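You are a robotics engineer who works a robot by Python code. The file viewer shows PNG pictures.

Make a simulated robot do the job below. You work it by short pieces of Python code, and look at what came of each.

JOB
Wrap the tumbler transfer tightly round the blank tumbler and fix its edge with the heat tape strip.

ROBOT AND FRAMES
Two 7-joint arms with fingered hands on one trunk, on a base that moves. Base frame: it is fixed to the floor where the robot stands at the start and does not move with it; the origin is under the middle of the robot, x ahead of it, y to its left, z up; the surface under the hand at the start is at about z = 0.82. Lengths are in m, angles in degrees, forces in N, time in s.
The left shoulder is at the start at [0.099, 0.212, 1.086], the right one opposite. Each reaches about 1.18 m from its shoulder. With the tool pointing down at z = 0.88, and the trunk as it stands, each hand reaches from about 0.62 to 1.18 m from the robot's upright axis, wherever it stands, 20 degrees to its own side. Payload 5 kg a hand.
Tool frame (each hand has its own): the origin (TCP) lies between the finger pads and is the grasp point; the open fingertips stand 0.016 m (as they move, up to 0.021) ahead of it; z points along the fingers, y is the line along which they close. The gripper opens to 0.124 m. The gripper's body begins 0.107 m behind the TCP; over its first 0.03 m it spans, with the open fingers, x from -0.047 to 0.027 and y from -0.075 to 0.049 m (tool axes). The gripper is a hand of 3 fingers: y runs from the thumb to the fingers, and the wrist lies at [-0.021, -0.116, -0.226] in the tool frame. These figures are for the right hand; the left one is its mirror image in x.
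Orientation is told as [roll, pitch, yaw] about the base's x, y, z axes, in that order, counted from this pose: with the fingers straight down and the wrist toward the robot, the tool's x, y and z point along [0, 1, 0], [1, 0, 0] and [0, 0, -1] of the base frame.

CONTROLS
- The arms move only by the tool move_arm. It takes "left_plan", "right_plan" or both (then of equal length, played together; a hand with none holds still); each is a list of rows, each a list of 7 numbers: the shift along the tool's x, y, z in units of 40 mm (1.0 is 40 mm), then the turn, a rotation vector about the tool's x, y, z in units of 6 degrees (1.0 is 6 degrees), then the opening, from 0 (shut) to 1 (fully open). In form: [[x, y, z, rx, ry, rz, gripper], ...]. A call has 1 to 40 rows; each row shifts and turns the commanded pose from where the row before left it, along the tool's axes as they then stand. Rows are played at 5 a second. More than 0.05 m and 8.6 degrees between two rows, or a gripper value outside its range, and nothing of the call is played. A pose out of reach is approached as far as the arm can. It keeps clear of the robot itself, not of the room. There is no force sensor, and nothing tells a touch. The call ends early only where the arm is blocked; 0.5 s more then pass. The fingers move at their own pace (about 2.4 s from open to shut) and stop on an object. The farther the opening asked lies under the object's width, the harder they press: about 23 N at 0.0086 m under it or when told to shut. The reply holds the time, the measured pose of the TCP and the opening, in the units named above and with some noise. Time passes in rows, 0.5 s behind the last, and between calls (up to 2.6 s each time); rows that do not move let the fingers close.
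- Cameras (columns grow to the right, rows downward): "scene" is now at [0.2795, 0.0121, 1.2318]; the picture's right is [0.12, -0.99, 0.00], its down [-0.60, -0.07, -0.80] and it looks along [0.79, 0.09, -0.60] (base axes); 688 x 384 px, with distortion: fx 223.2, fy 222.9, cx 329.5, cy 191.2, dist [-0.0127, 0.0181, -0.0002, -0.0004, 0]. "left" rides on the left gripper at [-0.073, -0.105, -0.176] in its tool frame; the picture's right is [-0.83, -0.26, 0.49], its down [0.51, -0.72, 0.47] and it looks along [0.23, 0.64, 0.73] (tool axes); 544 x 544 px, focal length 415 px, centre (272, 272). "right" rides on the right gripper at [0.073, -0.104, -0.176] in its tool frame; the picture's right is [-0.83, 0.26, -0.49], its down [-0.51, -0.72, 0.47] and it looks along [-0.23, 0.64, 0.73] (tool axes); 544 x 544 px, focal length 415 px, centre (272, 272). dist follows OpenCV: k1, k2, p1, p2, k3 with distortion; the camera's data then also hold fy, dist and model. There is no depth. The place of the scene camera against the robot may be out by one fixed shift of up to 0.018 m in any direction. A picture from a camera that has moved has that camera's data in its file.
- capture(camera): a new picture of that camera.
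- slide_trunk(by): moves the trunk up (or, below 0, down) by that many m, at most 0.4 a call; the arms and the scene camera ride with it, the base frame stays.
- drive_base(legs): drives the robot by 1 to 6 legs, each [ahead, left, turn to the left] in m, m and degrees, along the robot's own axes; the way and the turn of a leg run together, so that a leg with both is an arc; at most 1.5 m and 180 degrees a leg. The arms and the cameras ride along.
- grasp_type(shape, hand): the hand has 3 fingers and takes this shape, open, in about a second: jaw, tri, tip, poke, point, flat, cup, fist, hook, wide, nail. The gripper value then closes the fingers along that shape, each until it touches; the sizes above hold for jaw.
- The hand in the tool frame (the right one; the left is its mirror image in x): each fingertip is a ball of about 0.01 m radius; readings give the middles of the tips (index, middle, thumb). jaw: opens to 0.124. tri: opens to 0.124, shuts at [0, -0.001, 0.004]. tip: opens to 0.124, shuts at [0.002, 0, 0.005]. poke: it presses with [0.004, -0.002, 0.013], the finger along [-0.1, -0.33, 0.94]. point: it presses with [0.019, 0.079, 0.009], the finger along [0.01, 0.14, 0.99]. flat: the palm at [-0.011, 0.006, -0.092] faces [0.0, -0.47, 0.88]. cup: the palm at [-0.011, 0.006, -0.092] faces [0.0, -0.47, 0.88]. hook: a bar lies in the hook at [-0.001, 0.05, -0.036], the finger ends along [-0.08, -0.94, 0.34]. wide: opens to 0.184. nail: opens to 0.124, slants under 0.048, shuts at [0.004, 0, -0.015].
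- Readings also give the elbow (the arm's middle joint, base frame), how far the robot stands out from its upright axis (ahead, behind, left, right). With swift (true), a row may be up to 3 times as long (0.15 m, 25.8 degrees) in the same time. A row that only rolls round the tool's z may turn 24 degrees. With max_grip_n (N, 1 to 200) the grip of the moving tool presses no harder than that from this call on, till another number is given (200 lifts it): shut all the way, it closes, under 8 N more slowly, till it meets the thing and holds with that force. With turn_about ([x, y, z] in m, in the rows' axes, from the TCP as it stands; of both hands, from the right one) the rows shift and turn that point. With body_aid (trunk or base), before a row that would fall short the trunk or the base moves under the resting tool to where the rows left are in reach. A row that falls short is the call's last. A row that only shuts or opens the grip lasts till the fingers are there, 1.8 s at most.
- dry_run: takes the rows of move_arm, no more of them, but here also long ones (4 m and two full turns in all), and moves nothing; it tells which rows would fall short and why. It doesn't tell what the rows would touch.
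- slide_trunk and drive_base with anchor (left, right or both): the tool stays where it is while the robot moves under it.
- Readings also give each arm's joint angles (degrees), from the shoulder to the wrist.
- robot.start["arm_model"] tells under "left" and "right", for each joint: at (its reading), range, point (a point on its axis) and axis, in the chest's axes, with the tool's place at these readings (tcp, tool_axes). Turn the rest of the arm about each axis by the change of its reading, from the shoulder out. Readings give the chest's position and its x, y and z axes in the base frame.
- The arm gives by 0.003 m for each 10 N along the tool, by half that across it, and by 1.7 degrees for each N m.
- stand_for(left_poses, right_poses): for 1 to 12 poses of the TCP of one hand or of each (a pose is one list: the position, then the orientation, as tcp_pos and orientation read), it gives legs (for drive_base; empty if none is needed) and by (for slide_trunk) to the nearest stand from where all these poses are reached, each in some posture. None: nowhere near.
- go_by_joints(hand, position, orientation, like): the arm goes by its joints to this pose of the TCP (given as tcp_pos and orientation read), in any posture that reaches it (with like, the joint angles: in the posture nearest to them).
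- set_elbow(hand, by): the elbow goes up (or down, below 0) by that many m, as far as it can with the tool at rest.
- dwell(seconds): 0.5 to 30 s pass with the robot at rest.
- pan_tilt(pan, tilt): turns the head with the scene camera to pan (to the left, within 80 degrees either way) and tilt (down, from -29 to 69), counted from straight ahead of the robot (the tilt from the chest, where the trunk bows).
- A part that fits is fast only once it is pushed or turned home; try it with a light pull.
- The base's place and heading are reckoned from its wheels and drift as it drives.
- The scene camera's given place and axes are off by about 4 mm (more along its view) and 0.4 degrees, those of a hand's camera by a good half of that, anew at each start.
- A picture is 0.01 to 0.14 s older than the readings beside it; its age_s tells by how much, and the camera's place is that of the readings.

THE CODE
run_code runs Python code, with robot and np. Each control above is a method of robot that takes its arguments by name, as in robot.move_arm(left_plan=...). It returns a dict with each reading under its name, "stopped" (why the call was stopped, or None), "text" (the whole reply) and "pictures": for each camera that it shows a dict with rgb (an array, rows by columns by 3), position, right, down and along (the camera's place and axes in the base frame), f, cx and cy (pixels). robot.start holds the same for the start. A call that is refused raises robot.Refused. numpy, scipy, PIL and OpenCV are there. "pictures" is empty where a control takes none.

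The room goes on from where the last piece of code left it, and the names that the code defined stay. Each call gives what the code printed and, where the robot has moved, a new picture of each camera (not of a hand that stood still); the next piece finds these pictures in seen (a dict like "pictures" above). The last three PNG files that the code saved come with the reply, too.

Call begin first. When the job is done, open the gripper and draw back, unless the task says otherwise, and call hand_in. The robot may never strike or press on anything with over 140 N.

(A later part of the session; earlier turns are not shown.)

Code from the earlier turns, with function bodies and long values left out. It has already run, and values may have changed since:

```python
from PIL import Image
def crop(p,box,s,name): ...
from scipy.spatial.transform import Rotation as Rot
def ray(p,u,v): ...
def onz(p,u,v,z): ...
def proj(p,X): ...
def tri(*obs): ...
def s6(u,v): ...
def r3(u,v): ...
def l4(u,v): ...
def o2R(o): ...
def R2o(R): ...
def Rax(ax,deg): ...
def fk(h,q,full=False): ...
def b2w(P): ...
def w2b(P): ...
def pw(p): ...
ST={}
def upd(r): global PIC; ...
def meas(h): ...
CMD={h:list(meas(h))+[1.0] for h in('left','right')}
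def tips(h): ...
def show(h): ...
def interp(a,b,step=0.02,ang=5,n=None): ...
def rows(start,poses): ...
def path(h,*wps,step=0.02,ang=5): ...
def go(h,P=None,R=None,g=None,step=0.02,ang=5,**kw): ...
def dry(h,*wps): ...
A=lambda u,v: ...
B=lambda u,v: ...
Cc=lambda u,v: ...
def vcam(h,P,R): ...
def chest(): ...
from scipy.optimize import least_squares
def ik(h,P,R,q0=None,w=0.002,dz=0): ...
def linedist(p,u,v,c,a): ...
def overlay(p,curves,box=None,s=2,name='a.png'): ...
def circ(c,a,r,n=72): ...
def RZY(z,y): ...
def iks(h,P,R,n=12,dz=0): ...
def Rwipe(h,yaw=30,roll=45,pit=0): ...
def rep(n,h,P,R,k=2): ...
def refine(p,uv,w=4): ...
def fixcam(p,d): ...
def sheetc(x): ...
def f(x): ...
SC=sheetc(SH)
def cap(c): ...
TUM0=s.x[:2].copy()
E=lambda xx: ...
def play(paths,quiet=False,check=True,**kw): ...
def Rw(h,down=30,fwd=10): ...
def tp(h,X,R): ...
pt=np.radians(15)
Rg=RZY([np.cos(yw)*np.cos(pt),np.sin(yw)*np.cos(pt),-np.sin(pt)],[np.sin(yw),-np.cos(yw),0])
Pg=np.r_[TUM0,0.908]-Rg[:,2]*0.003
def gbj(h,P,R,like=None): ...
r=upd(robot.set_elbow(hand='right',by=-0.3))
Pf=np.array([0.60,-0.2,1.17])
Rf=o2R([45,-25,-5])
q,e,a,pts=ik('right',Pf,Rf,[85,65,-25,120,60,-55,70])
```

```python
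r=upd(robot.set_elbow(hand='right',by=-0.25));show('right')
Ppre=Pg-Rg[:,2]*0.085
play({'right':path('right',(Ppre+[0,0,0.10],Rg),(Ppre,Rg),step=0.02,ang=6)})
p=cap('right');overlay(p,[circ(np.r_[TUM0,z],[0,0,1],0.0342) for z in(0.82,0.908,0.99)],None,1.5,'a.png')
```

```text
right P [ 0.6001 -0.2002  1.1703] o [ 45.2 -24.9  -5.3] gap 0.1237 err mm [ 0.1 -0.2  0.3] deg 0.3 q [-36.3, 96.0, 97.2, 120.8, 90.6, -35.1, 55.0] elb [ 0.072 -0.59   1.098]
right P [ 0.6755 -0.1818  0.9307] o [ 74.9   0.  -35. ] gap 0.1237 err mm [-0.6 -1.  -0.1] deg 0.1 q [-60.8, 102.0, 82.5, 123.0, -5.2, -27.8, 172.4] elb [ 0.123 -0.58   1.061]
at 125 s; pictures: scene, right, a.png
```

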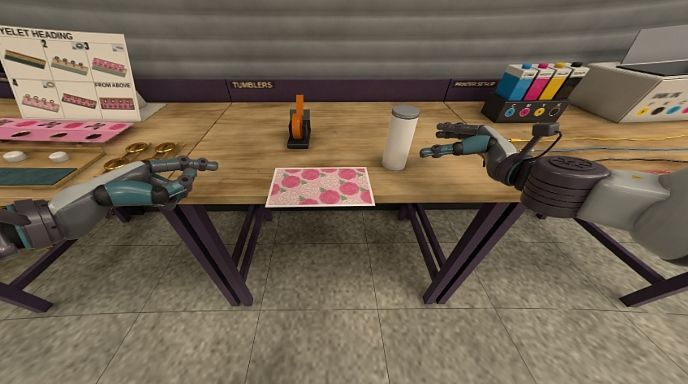

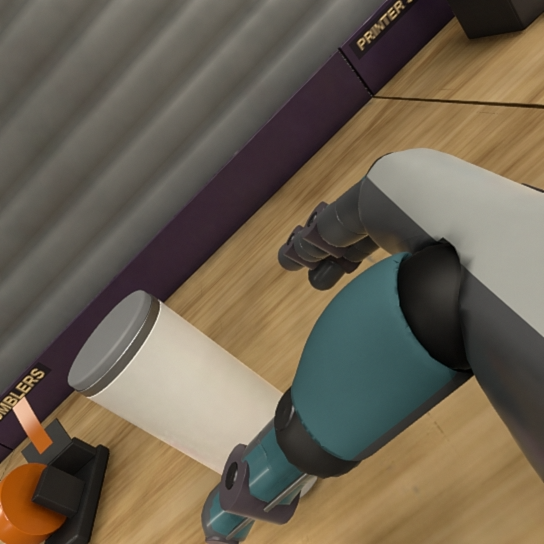

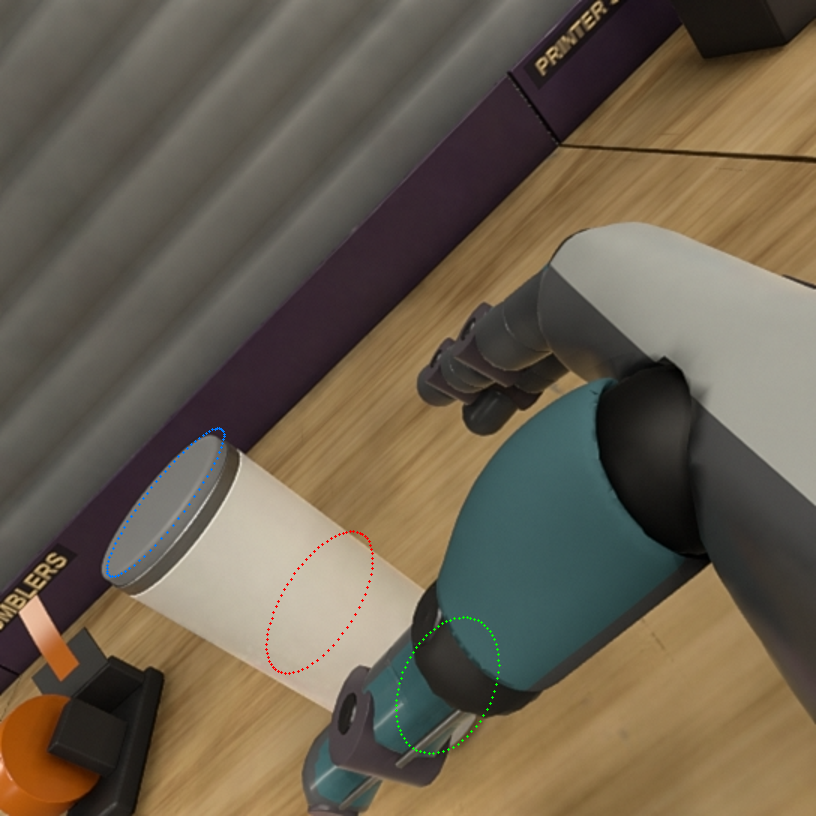

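```python
play({'right':path('right',(Ppre+[0,0,0.10],Rg),([0.68,-0.2,1.17],Rg),step=0.025,ang=6)})
Pf=np.array([0.70,-0.18,1.16]);Rf=Rg
for q0 in([80,45,-15,110,50,-60,80],[70,30,0,110,30,-70,90]):
    q,e,a,pts=ik('right',Pf,Rf,q0);print(q,e,a,pts[3])
gbj('right',Pf,Rf,q);print(ST['text'])
```

```text
right P [ 0.679  -0.1998  1.1705] o [ 74.8  -0.  -35. ] gap 0.1237 err mm [-1.   0.2  0.5] deg 0.2 q [-25.6, 101.6, 76.3, 120.8, 51.6, -32.6, 131.7] elb [ 0.11  -0.582  1.134]
[ 79.  45.  -6. 120.  49. -68.  97.] 0.0 0.0 [ 0.2489 -0.4581  0.854 ]
[ 78.  33.   2. 120.  45. -77.  88.] 0.0 0.0 [ 0.2881 -0.3841  0.8066]
None
right P [ 0.6996 -0.1796  1.1605] o [ 75.2  -0.1 -34.9] gap 0.1237 err mm [-0.4  0.4  0.5] deg 0.2 q [0.2, 109.8, 42.6, 119.6, 36.0, -24.9, 154.4] elb [ 0.122 -0.561  1.217]
clock: 129.3
left_tcp_pos: [0.562, 0.4774, 0.9258]
left_orientation: [-60.3, -4.8, -9.8]
left_finger_gap: 0.0
left_shape: point
left_fingertips: [[-0.0192, 0.0768, -0.0005], [0.0137, -0.0083, -0.0694], [-0.0231, 0.0369, -0.0328]]
left_joint angles: [90.0, 98.5, -68.9, 141.5, 38.6, -9.6, 111.8]
left_elbow: [0.2584, 1.0702, 1.1133]
right_tcp_pos: [0.6283, -0.0686, 1.1605]
right_orientation: [75.2, -0.1, -53.5]
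right_finger_gap: 0.1237
right_shape: jaw
right_fingertips: [[0.0094, 0.0704, 0.004], [-0.016, 0.0722, 0.0048], [-0.0003, -0.0717, 0.0015]]
right_joint angles: [0.2, 109.8, 42.6, 119.6, 36.0, -24.9, 154.4]
right_elbow: [-0.0408, -0.2461, 1.2168]
trunk travel left (down, up): [-0.271, 0.293]
robot x, y, heading: [-0.0443, 0.451, -19.1]
stands out: [0.881, 0.298, 0.774, 0.746]
chest position: [0.0365, 0.4201, 1.0951]
chest axes: [[0.7602, -0.266, -0.5927], [0.3303, 0.9439, 0.0], [0.5594, -0.1957, 0.8054]]
head pan, tilt: [0.0, 42.0]
at 129 s; pictures: scene, right
```

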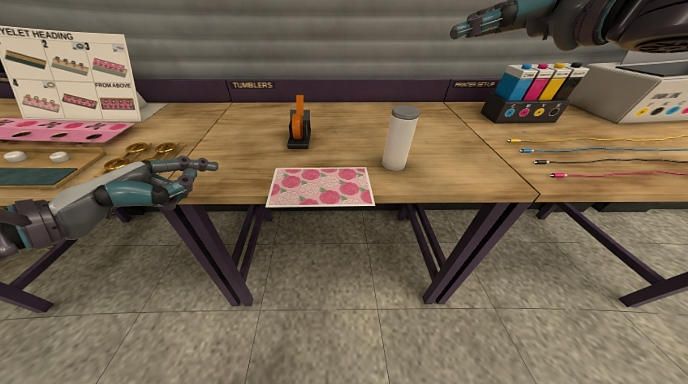

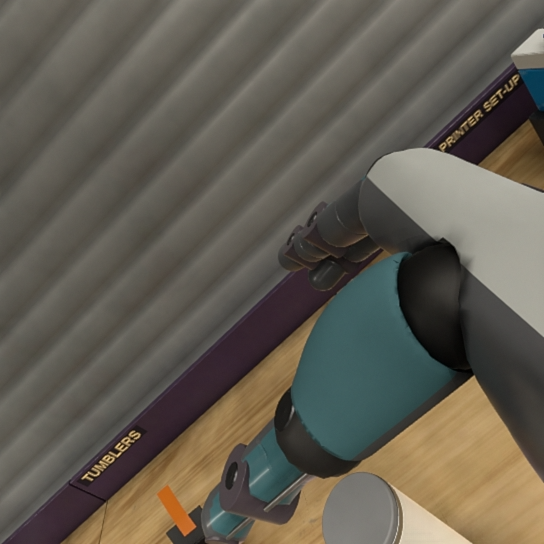

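```python
def FK(h,q):
    cp,C=chest();P,R,pts=fk(h,q,True);return cp+C@P,C@R,np.array([cp+C@x for x in pts])
qa=np.array(ST['right_joint angles'])
for qb in([20,85,35,120,45,-40,130],[35,70,25,118,50,-50,115],[50,60,12,118,50,-55,105]):
    print(qb)
    for t in(0,.5,1):
        P,R,pts=FK('right',qa+(np.array(qb)-qa)*t);print('  ',P,R2o(R).round(0),pts[3],pts[5])
```

```text
[20, 85, 35, 120, 45, -40, 130]
   [ 0.7001 -0.1797  1.1617] [ 75.  -0. -35.] [ 0.1217 -0.5604  1.217 ] [ 0.4772 -0.2968  1.198 ]
   [ 0.6792 -0.3053  1.1868] [ 77.  -2. -47.] [ 0.0531 -0.5893  1.1462] [ 0.4355 -0.3748  1.2097]
   [ 0.6496 -0.3945  1.1764] [ 79.  -1. -54.] [ 0.0131 -0.5957  1.0547] [ 0.3988 -0.4314  1.1977]
[35, 70, 25, 118, 50, -50, 115]
   [ 0.7001 -0.1797  1.1617] [ 75.  -0. -35.] [ 0.1217 -0.5604  1.217 ] [ 0.4772 -0.2968  1.198 ]
   [ 0.6675 -0.3788  1.1706] [ 77.  -1. -53.] [ 0.0252 -0.5959  1.0919] [ 0.4178 -0.4197  1.1971]
   [ 0.6442 -0.4441  1.1017] [ 76.   6. -57.] [ 0.0201 -0.5722  0.9333] [ 0.3951 -0.4704  1.146 ]
[50, 60, 12, 118, 50, -55, 105]
   [ 0.7001 -0.1797  1.1617] [ 75.  -0. -35.] [ 0.1217 -0.5604  1.217 ] [ 0.4772 -0.2968  1.198 ]
   [ 0.6611 -0.4042  1.1485] [ 77.  -1. -55.] [ 0.017  -0.5953  1.0515] [ 0.4104 -0.436   1.1783]
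   [ 0.6731 -0.3739  1.0646] [ 75.   6. -50.] [ 0.0805 -0.5362  0.8655] [ 0.4304 -0.4306  1.1158]
at 129 s; pictures: none, as the robot has not moved
```

```python
for qb in([15,88,36,120,44,-38,134],[35,70,25,118,50,-50,115]):
    P,R,pts=FK('right',qb);gbj('right',P,R,qb)
```

```text
None
right P [ 0.6591 -0.3762  1.1534] o [ 77.    0.8 -52.7] gap 0.1237 err mm [-1.  -0.1 -0.2] deg 0.4 q [49.0, 105.6, -9.3, 119.9, 30.5, -26.4, 160.8] elb [-0.001 -0.581  1.208]
None
right P [ 0.645  -0.4456  1.0981] o [ 76.7   6.3 -57.5] gap 0.1237 err mm [-0.6 -0.3 -0.7] deg 0.3 q [64.9, 104.2, -29.9, 117.8, 32.1, -24.6, 160.1] elb [-0.029 -0.584  1.186]
at 134 s; pictures: scene, right
```

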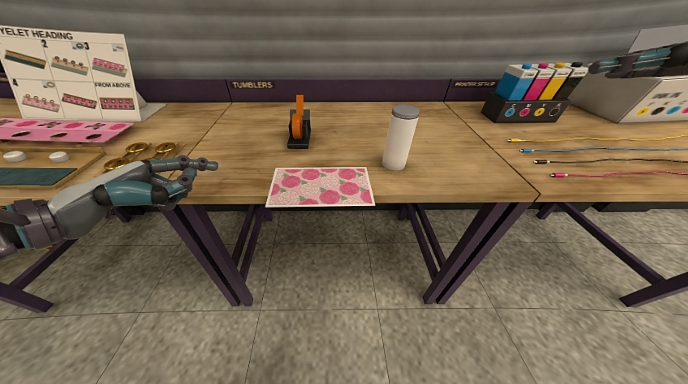

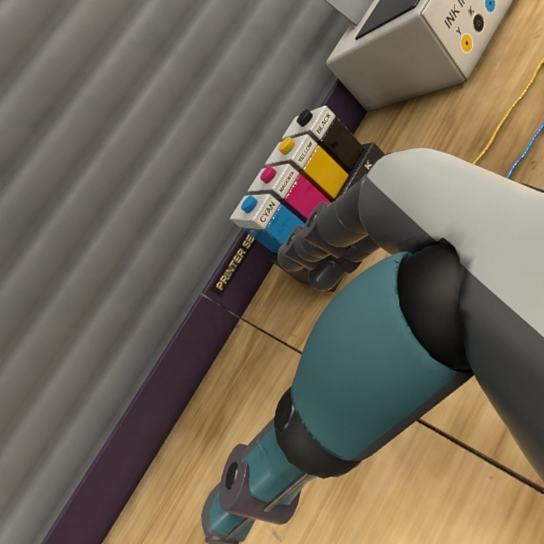

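```python
r=upd(robot.set_elbow(hand='right',by=-0.08));show('right')
go('right',[0.67,-0.33,1.10],o2R([72,0,-45]),step=0.02)
go('right',[0.68,-0.22,1.08],Rg,step=0.02)
```

```text
right P [ 0.6449 -0.4453  1.0983] o [ 76.6   6.3 -57.6] gap 0.1237 err mm [-0.7  0.  -0.5] deg 0.3 q [102.7, 97.0, -60.8, 117.8, 42.0, -31.0, 142.6] elb [-0.028 -0.596  1.11 ]
right P [ 0.6699 -0.3295  1.1016] o [ 71.9   0.2 -45.1] gap 0.1237 err mm [-0.1  0.5  1.6] deg 0.2 q [101.5, 88.3, -55.9, 119.7, 47.5, -33.2, 126.9] elb [ 0.039 -0.593  1.084]
right P [ 0.6795 -0.22    1.0797] o [ 74.9   0.1 -35. ] gap 0.1237 err mm [-0.5  0.  -0.3] deg 0.1 q [104.0, 81.0, -60.6, 121.9, 42.5, -30.0, 130.1] elb [ 0.097 -0.587  1.058]
at 140 s; pictures: scene, right
```

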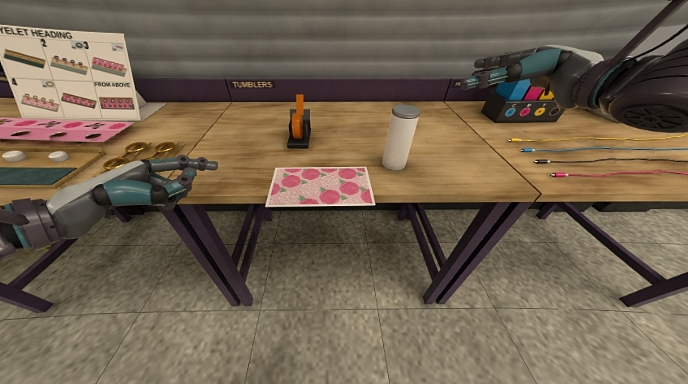

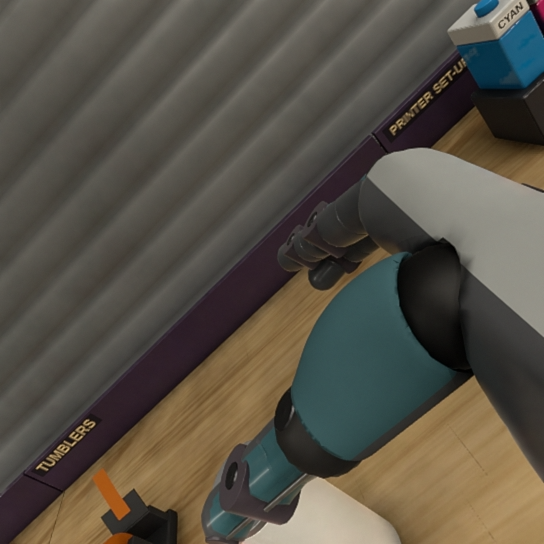

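```python
r=upd(robot.set_elbow(hand='right',by=-0.12));show('right')
play({'right':path('right',(Ppre+[0,0,0.08],Rg),(Ppre,Rg),step=0.02,ang=6)})
go('right',Pg,Rg,step=0.012)
p=cap('right');overlay(p,[circ(np.r_[TUM0,z],[0,0,1],0.0342) for z in(0.82,0.908,0.99)],None,1.5,'a.png');print(tips('right'))
```

```text
right P [ 0.6797 -0.221   1.081 ] o [ 74.9   0.1 -35. ] gap 0.1237 err mm [-0.3 -1.   1. ] deg 0.1 q [68.6, 69.4, -17.3, 121.8, 49.9, -40.8, 112.0] elb [ 0.115 -0.565  0.952]
right P [ 0.6762 -0.1816  0.9321] o [ 75.   0. -35.] gap 0.1237 err mm [ 0.2 -0.8  1.3] deg 0.0 q [52.5, 60.3, -16.1, 122.9, 30.5, -35.0, 116.1] elb [ 0.093 -0.529  0.858]
right P [ 0.7222 -0.114   0.9093] o [ 74.9   0.  -35. ] gap 0.1237 err mm [-1.  -0.5  0.5] deg 0.1 q [60.9, 48.5, -23.7, 118.5, 24.3, -40.7, 113.1] elb [ 0.156 -0.466  0.799]
[[ 0.7835 -0.1492  0.9173]
 [ 0.7816 -0.155   0.8926]
 [ 0.6642 -0.0718  0.9086]]
at 146 s; pictures: scene, right, a.png
```

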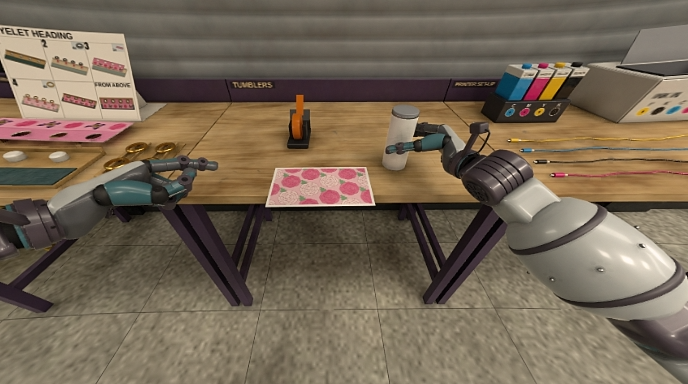

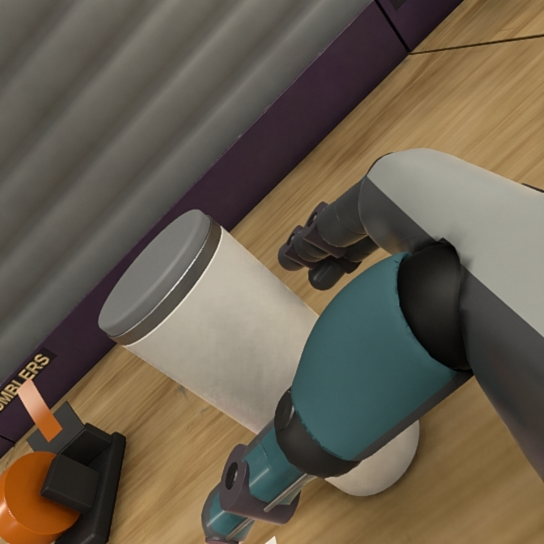

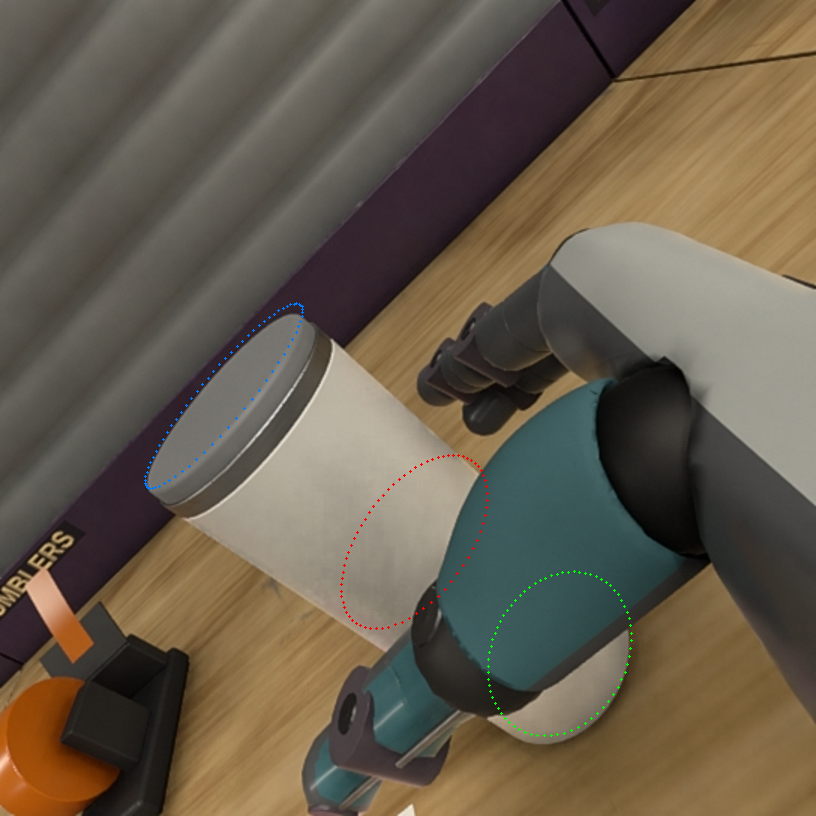

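```python
go('right',Pg+Rg[:,2]*0.001,Rg,0.68,quiet=True)
go('right',g=0.0,max_grip_n=18);upd(robot.dwell(seconds=0.7));show('right');print(ST['right_fingertips'])
go('right',Pg+[0,0,0.05],step=0.01)
```

```text
right P [ 0.7247 -0.1131  0.9086] o [ 74.9   0.1 -35. ] gap 0.0661 err mm [ 1.1 -0.4  0.1] deg 0.1 q [61.0, 48.4, -23.8, 118.3, 24.3, -40.6, 113.1] elb [ 0.158 -0.468  0.795]
right P [ 0.7248 -0.1126  0.9085] o [ 74.9   0.1 -35. ] gap 0.0608 err mm [ 1.1  0.1 -0. ] deg 0.1 q [61.1, 48.4, -23.8, 118.3, 24.3, -40.7, 113.1] elb [ 0.158 -0.468  0.795]
[[0.0077, 0.0383, 0.005], [-0.0153, 0.038, 0.0048], [0.0008, -0.0448, 0.0038]]
right P [ 0.7227 -0.1128  0.9597] o [ 74.7   0.2 -35.1] gap 0.0606 err mm [-0.4  0.7  0.9] deg 0.4 q [65.6, 49.6, -23.7, 120.1, 28.1, -45.2, 113.1] elb [ 0.175 -0.473  0.819]
at 152 s; pictures: scene, right
```

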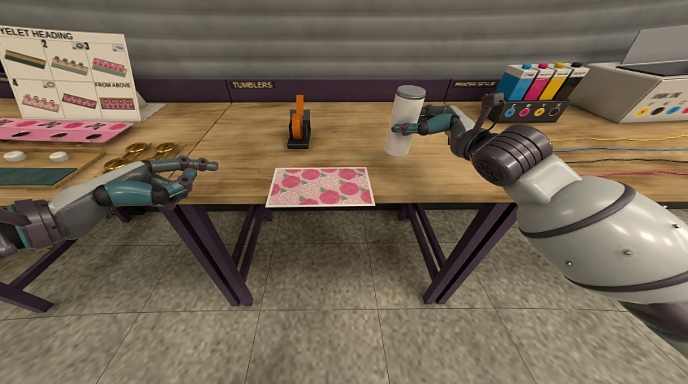

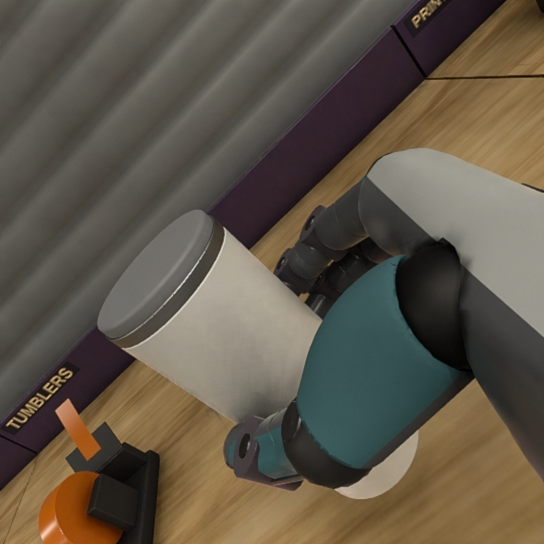

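```python
Rl=Rax([0,0,1],0.6)@RZY([np.sin(pt),0,-np.cos(pt)],[0,1,0])
play({'right':path('right',([0.70,-0.06,0.99],Rg),([0.64,0.10,0.95],Rl),step=0.015,ang=4)})
upd(robot.dwell(seconds=0.5))
pr=cap('right');pl=cap('left');sc=cap('scene')
P,R=meas('right');ax=R@Rg.T@[0,0,1];c0=P+R@Rg.T@(np.r_[TUM0,0.82]-Pg);print(c0,ax)
cs=[circ(c0+ax*t,ax,0.0342) for t in(0,0.16,0.17)]
overlay(pr,cs,None,2,'a.png');overlay(pl,cs,(272,130,544,402),4,'b.png')
```

```text
right P [0.6401 0.1005 0.9491] o [-15.    0.1  90.9] gap 0.0594 err mm [ 0.1  0.5 -0.9] deg 0.3 q [119.6, 37.1, -69.6, 104.2, 93.2, -67.9, -30.9] elb [ 0.393 -0.384  1.044]
[0.7291 0.1014 0.9459] [-0.9999 -0.014   0.0017]
at 161 s; pictures: scene, right, a.png, b.png
```

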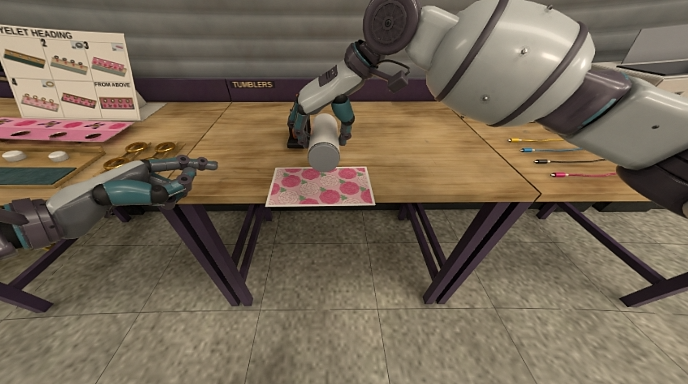

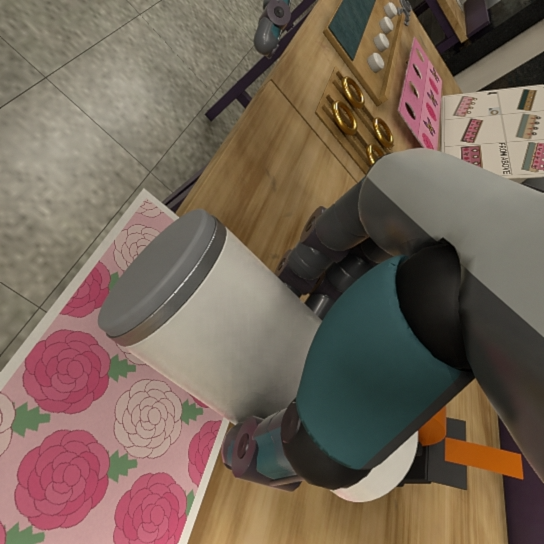

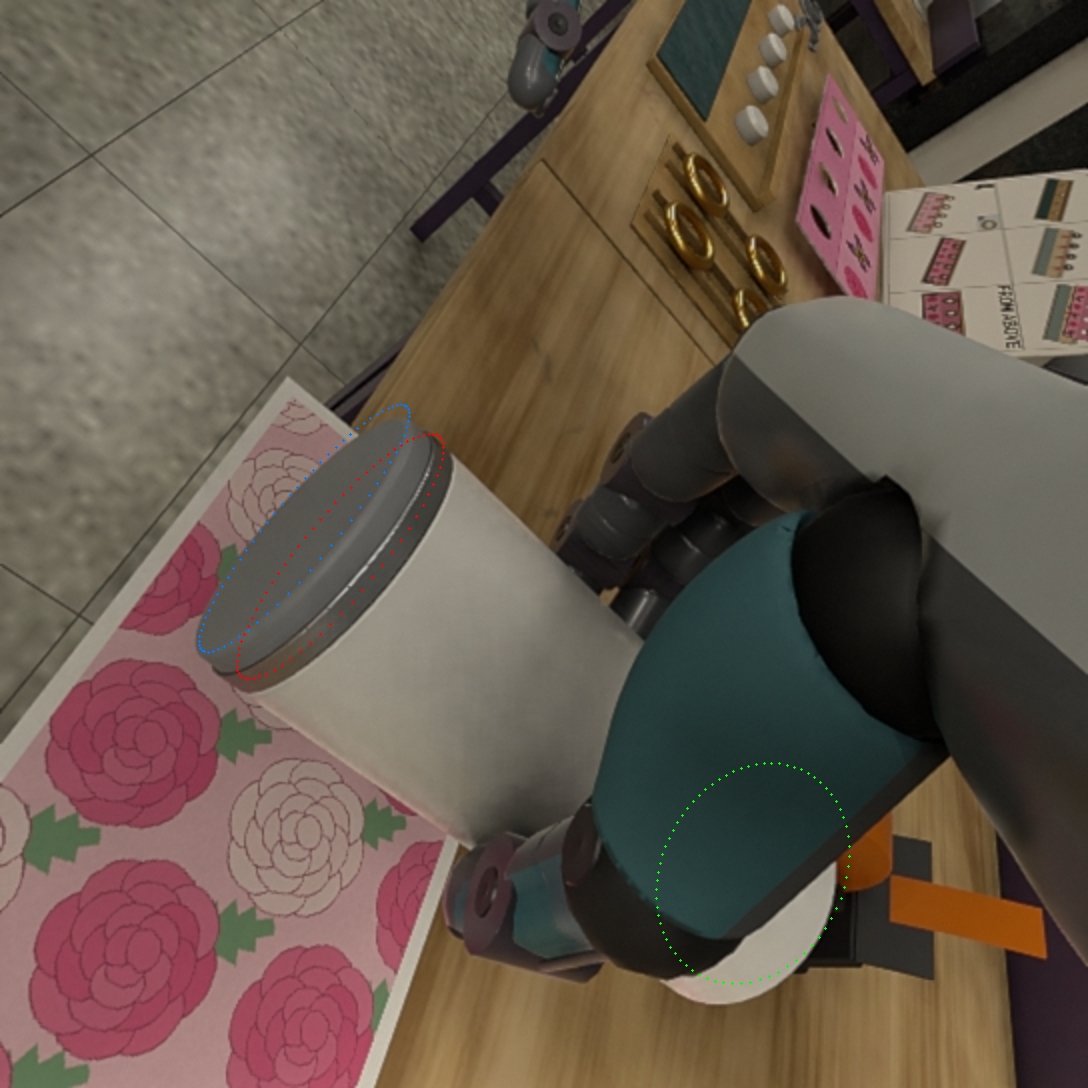

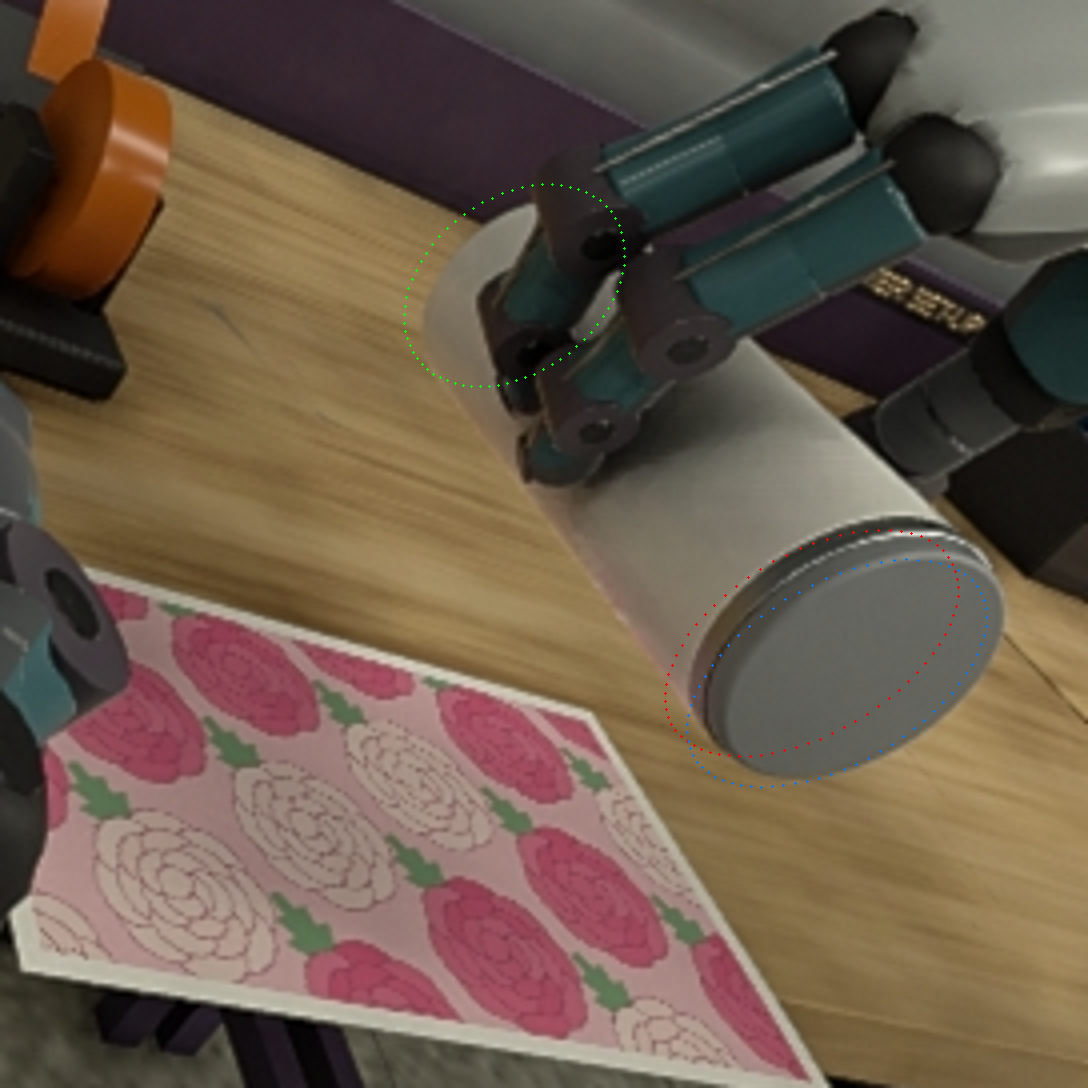

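```python
RT=0.0342
def cylfit(sil,rims,x0,R=None,prior=None):
    # x: lid-end centre (3), yaw, pitch ; axis points from the lid to the base ; rims: (p,u,v,t,r)
    def un(x):
        a=np.array([np.cos(x[3])*np.cos(x[4]),np.sin(x[3])*np.cos(x[4]),np.sin(x[4])]);return x[:3],a
    def f(x):
        c,a=un(x);rr=x[5] if R is None else R
        e=[linedist(p,u,v,c,a)-rr for p,u,v in sil]
        for p,u,v,t,dr in rims:
            q=proj(p,circ(c+a*t,a,rr+dr,720));d=np.linalg.norm(q-[u,v],axis=1);i=d.argmin();tt=q[(i+1)%720]-q[i-1];tt/=np.linalg.norm(tt)
            w=np.array([u,v])-q[i];e.append((w[0]*tt[1]-w[1]*tt[0])*np.linalg.norm(c+a*t-p['position'])/p['f'])
        if prior: e+=prior(x)
        return np.array(e)*1000
    s=least_squares(f,x0,x_scale=0.001,diff_step=None);print('lid c',s.x[:3],'yaw,pitch',np.degrees(s.x[3:5]),'R',s.x[5:],'res',s.fun.round(1));return un(s.x)
a_=lambda u,v:(pr,u/2,v/2)
b_=lambda u,v:(pl,272+u/4,130+v/4)
sil=[a_(456,462),a_(550,549),a_(636,636),a_(262,698),a_(360,772),a_(455,838),b_(440,372),b_(580,552),b_(690,712),b_(750,336),b_(840,418),b_(925,497)]
rims=[a_(u,v)+(0.010,0) for u,v in((450,490),(400,570),(330,643),(270,686))]+[b_(u,v)+(0.010,0) for u,v in((697,660),(770,565),(860,521),(930,520))]+[a_(u,v)+(0.168,0) for u,v in((720,1003),(790,975),(833,910))]+[b_(u,v)+(0.168,0) for u,v in((423,325),(460,245),(520,207))]
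cL,aL=cylfit(sil,rims,np.r_[0.559,0.096,0.946,0.01,0,0.034])
print(tips('right'))
```

```text
lid c [0.5597 0.0947 0.951 ] yaw,pitch [ 0.0531 -2.2446] R [0.0336] res [-0.9 -0.2 -0.9 -0.5  0.6  0.8 -1.  -1.1  1.4  0.9  1.   0.8  0.4 -0.  -0.4  0.1  0.4  0.6  0.5 -0.  -0.2 -1.2 -0.9 -0.   0.5  0.1]
[[0.6331 0.1372 0.942 ]
 [0.6565 0.1376 0.9494]
 [0.642  0.0549 0.9457]]
at 161 s; pictures: none, as the robot has not moved
```

```python
P,R=meas('right');cm=cL+aL*0.085
aT=np.array([np.cos(np.radians(0.6)),np.sin(np.radians(0.6)),0])
dR=Rot.align_vectors([aT],[aL])[0].as_matrix()
cT=np.array([0.5435,0.116,0.855])+aT*0.085
Rl2=dR@R;Pl2=cT+dR@(P-cm);print(Pl2,R2o(Rl2))
go('right',Pl2+[0,0,0.015],Rl2,step=0.012)
upd(robot.dwell(seconds=0.5));pr=cap('right');pl=cap('left')
P,R=meas('right');cm2=P+R@Rl2.T@(cT-Pl2);a2=R@Rl2.T@aT
cs=[circ(cm2+a2*(t-0.085),a2,0.034) for t in(0,0.01,0.168)]
overlay(pr,cs+[SC],None,2,'a.png');overlay(pl,cs+[SC],(272,200,544,472),4,'b.png')
```

```text
[0.624  0.1223 0.8561] [-17.1445   0.1185  91.3424]
right P [0.6253 0.1186 0.8725] o [-17.1   0.3  91.4] gap 0.0594 err mm [ 1.3 -3.7  1.4] deg 0.2 q [113.6, 37.3, -73.2, 108.3, 84.4, -61.7, -29.2] elb [ 0.386 -0.384  1.007]
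at 163 s; pictures: scene, right, a.png, b.png
```

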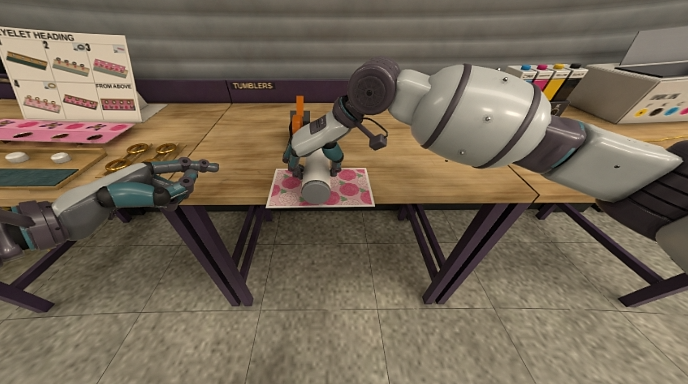

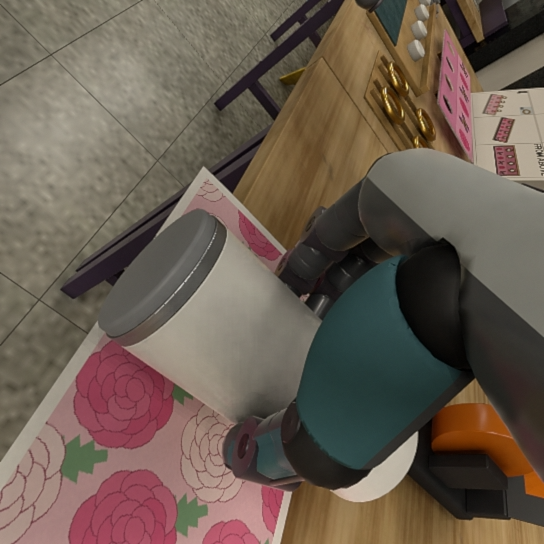

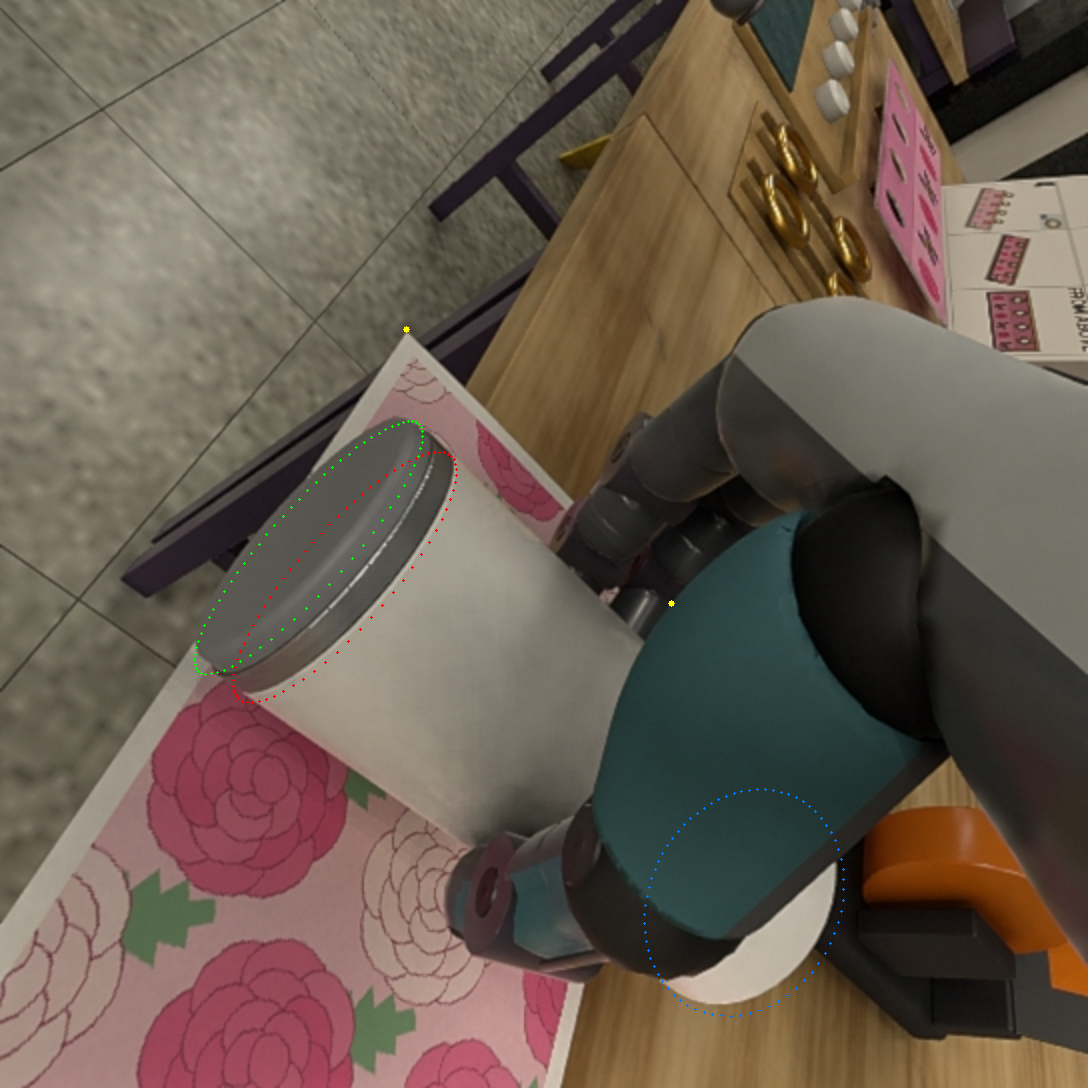

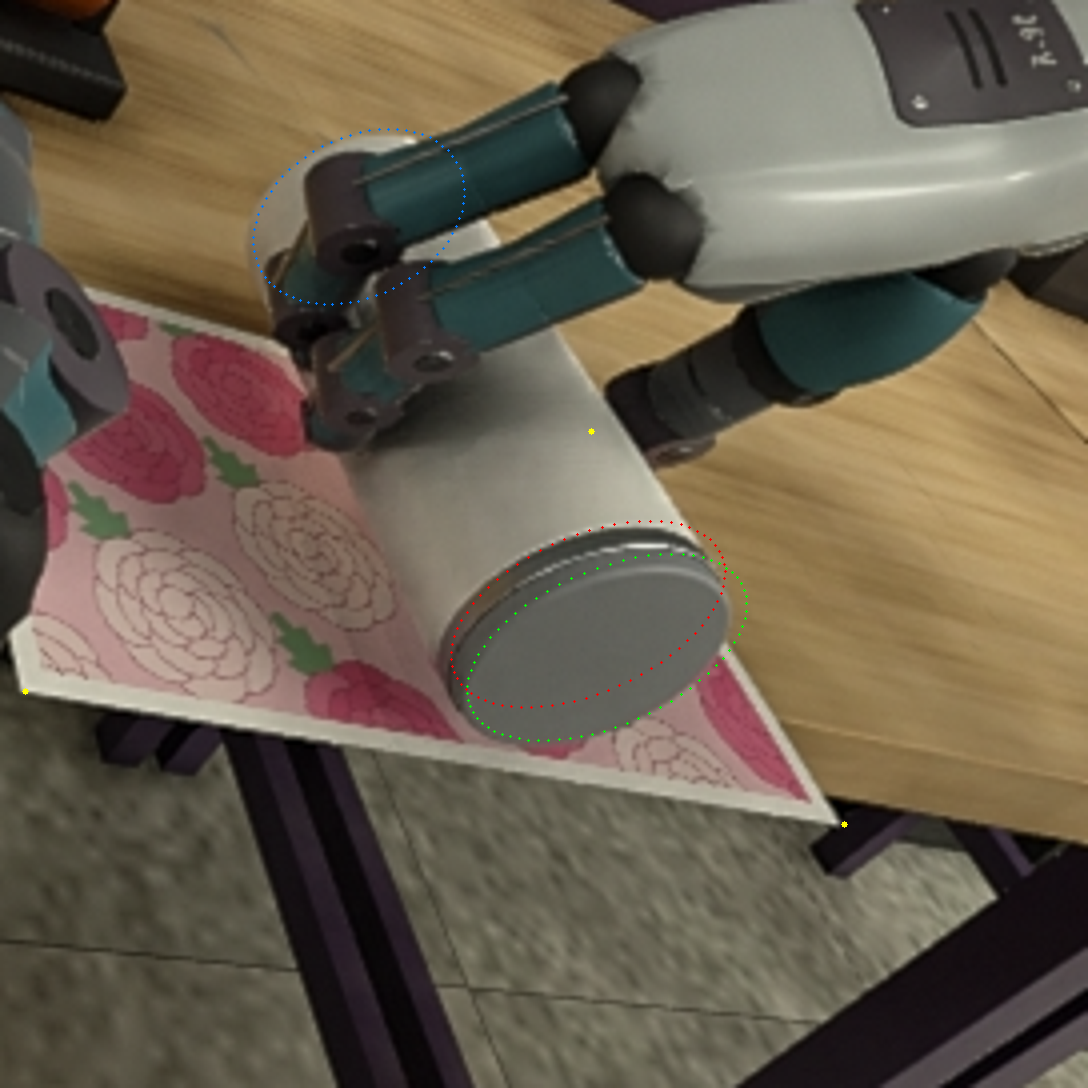

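```python
for dz in(0.005,0.002,0.0,-0.0015,-0.003):
    go('right',Pl2+[0,0,dz],Rl2,step=0.005,quiet=True);upd(robot.dwell(seconds=0.5));P,R=meas('right');print(dz,((P-CMD['right'][0])*1000).round(1),R2o(R).round(1),ST['right_finger_gap'])
pl=cap('left');crop(pl,(272,200,544,472),4,'b.png')
```

```text
0.005 [-1.5 -1.1  0.2] [-17.1   0.3  91.4] 0.0594
0.002 [ 0.8 -1.1 -0.1] [-17.1   0.3  91.4] 0.0596
0.0 [-0.2 -1.5  1.1] [-17.1   0.3  91.4] 0.0596
-0.0015 [-0.3 -1.5  2.3] [-17.3   0.3  91.5] 0.0599
-0.003 [-0.6 -1.6  2.9] [-17.3   0.3  91.5] 0.06
at 169 s; pictures: scene, right, b.png
```

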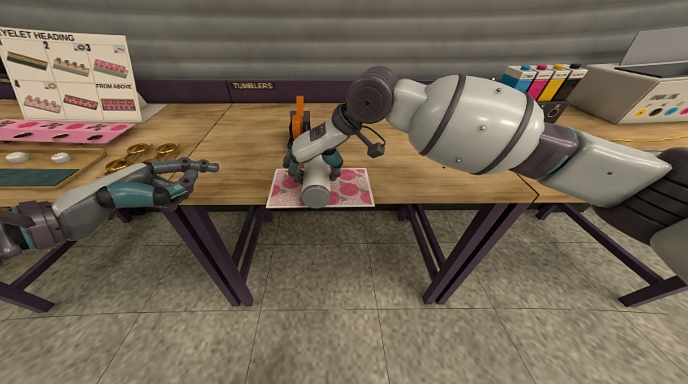

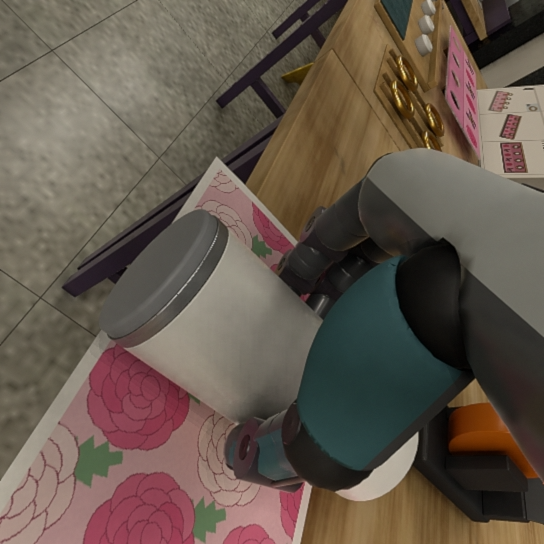

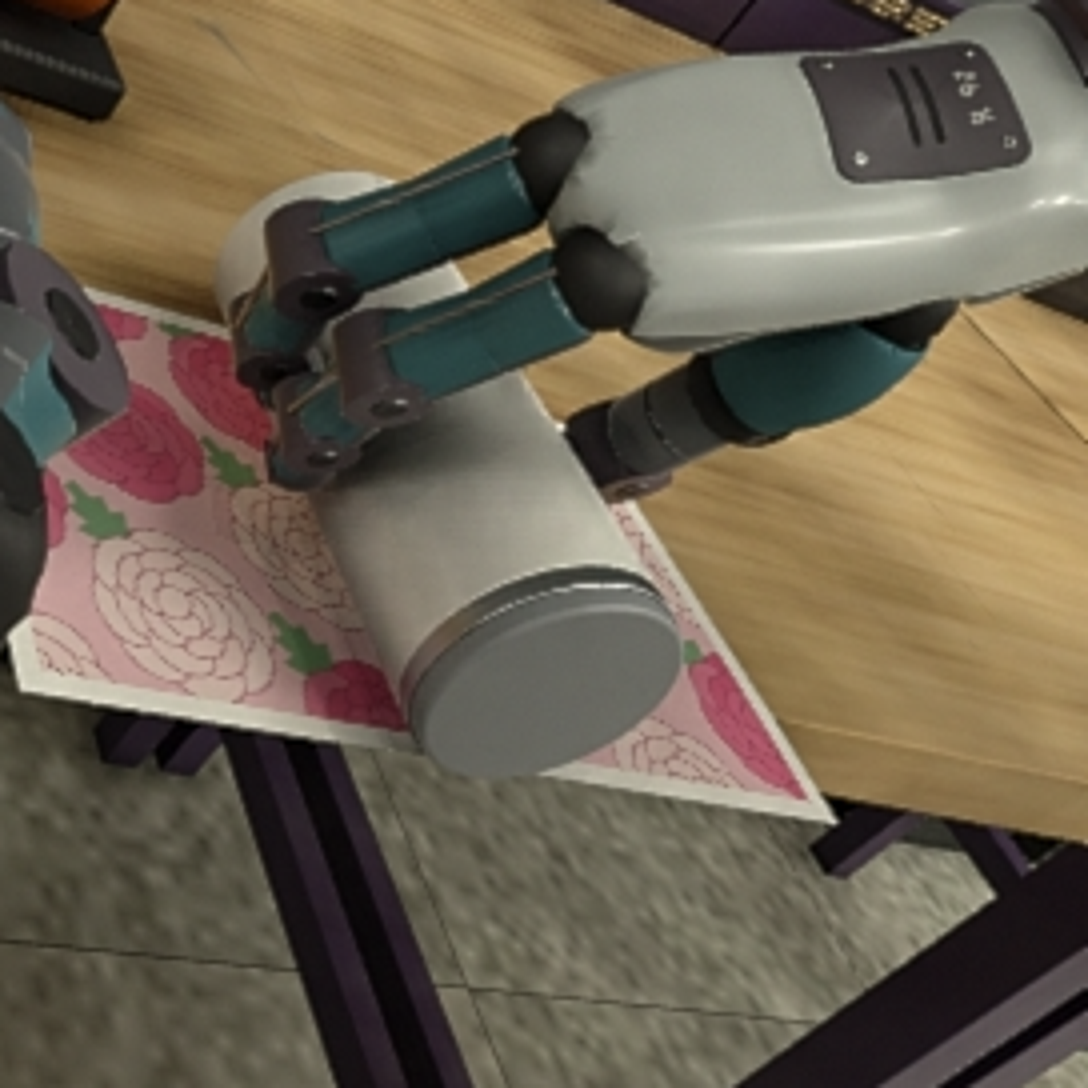

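```python
go('right',Pl2+[0,0,-0.0005],quiet=True)
go('right',g=0.47,quiet=True)
play({'right':[[CMD['right'][0],CMD['right'][1],g] for g in np.linspace(0.5,0.62,6)]});print(ST['right_fingertips'])
play({'right':[[CMD['right'][0],CMD['right'][1],g] for g in np.linspace(0.65,0.8,4)]})
p1=cap('left');upd(robot.dwell(seconds=3));p2=cap('left')
Image.fromarray(np.hstack([np.array(Image.fromarray(p['rgb']).crop((290,230,490,420)).resize((600,570),Image.BICUBIC)) for p in(p1,p2)])).save('a.png')
```

```text
right P [0.6232 0.1221 0.8548] o [-17.2   0.2  91.5] gap 0.0763 err mm [-0.8 -0.2 -0.8] deg 0.2 q [112.3, 37.2, -73.5, 108.2, 83.2, -60.9, -29.5] elb [ 0.388 -0.382  1.   ]
[[0.008, 0.0485, 0.0049], [-0.0149, 0.0475, 0.0046], [-0.0004, -0.0489, 0.0031]]
right P [0.6231 0.122  0.8547] o [-17.2   0.2  91.5] gap 0.0986 err mm [-0.9 -0.2 -0.9] deg 0.2 q [112.3, 37.2, -73.5, 108.2, 83.2, -60.9, -29.5] elb [ 0.388 -0.382  1.   ]
at 176 s; pictures: scene, right, a.png
```

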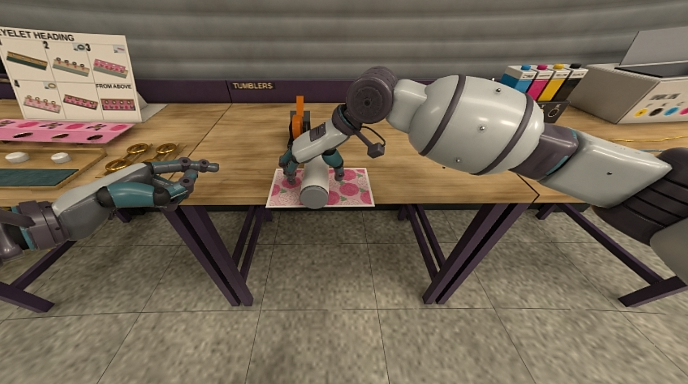

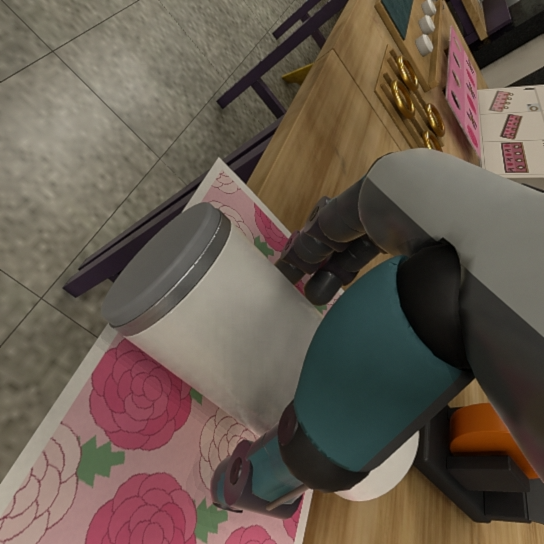

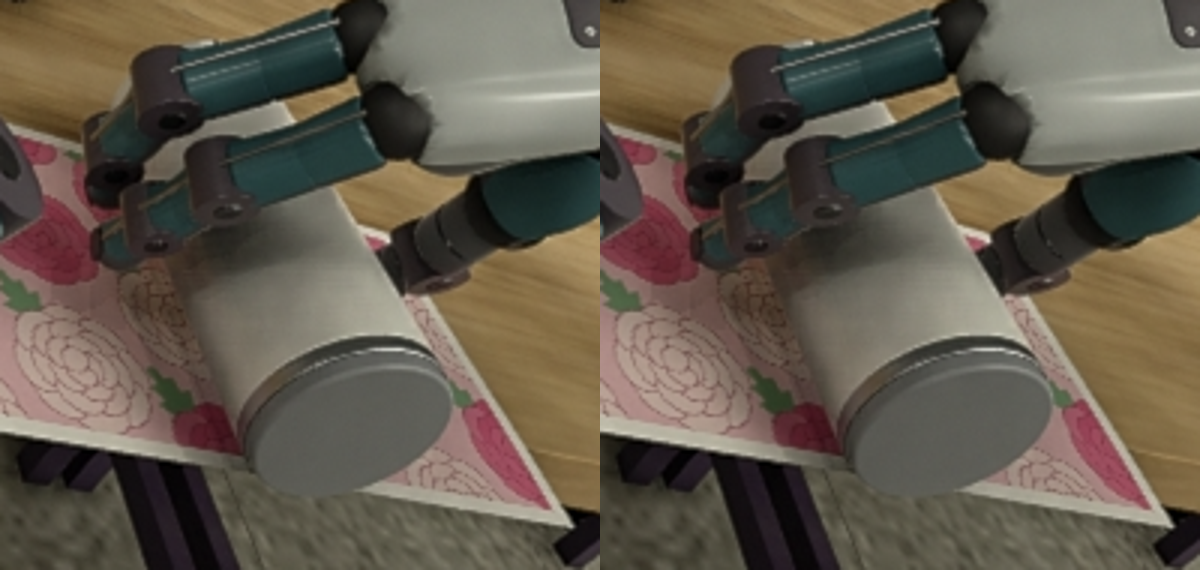

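```python
go('right',Pl2+[0,0,0.09],step=0.012,g=0.9)
play({'right':path('right',([0.60,0.02,0.98],[10,-17,50]),step=0.02,ang=6)})
pr0=cap('right')
upd(robot.grasp_type(shape='point',hand='right'));print(ST['right_fingertips'])
R=Rw('right',40);go('right',tp('right',[0.60,0.02,0.95],R),R,1.0,step=0.02,ang=6)
R=Rw('left',40);go('left',tp('left',[0.59,0.22,0.95],R),R,step=0.02,ang=6)
upd(robot.dwell(seconds=0.5));pr=cap('right');pl=cap('left');sc=cap('scene');print(ST['right_fingertips'],ST['left_fingertips'])
Image.fromarray(pr0['rgb']).save('a.png')
```

```text
right P [0.6227 0.1224 0.9457] o [-17.2   0.2  91.5] gap 0.1106 err mm [-1.3  0.1 -0.4] deg 0.2 q [118.7, 36.1, -70.3, 107.3, 89.1, -66.3, -28.0] elb [ 0.393 -0.377  1.046]
right P [0.6005 0.0192 0.9802] o [  9.8 -17.   49.9] gap 0.1107 err mm [ 0.5 -0.8  0.2] deg 0.2 q [111.9, 55.3, -63.2, 117.0, 89.9, -52.2, 11.0] elb [ 0.287 -0.495  1.026]
[[0.0196, 0.0792, -0.0006], [-0.0139, -0.0086, -0.0628], [0.0243, 0.04, -0.0333]]
right P [0.5218 0.016  0.9261] o [50.6 -6.6 -7.6] gap 0.1192 err mm [-1.3 -2.3 -0.4] deg 0.3 q [86.4, 65.5, -54.0, 140.6, 39.0, -48.7, 103.2] elb [ 0.177 -0.541  0.96 ]
left P [0.5131 0.2214 0.9248] o [-50.3  -6.2   7.7] gap 0.0 err mm [ 0.1 -0.3 -1.7] deg 0.2 q [93.3, 78.0, -63.1, 141.4, 41.0, -38.0, 105.3] elb [0.125 0.767 1.031]
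[[0.0192, 0.0773, -0.0004], [-0.0139, -0.0091, -0.069], [0.0227, 0.0372, -0.0329]] [[-0.0192, 0.0768, -0.0005], [0.0137, -0.0083, -0.0694], [-0.0231, 0.0369, -0.0328]]
at 187 s; pictures: scene, right, left, a.png
```

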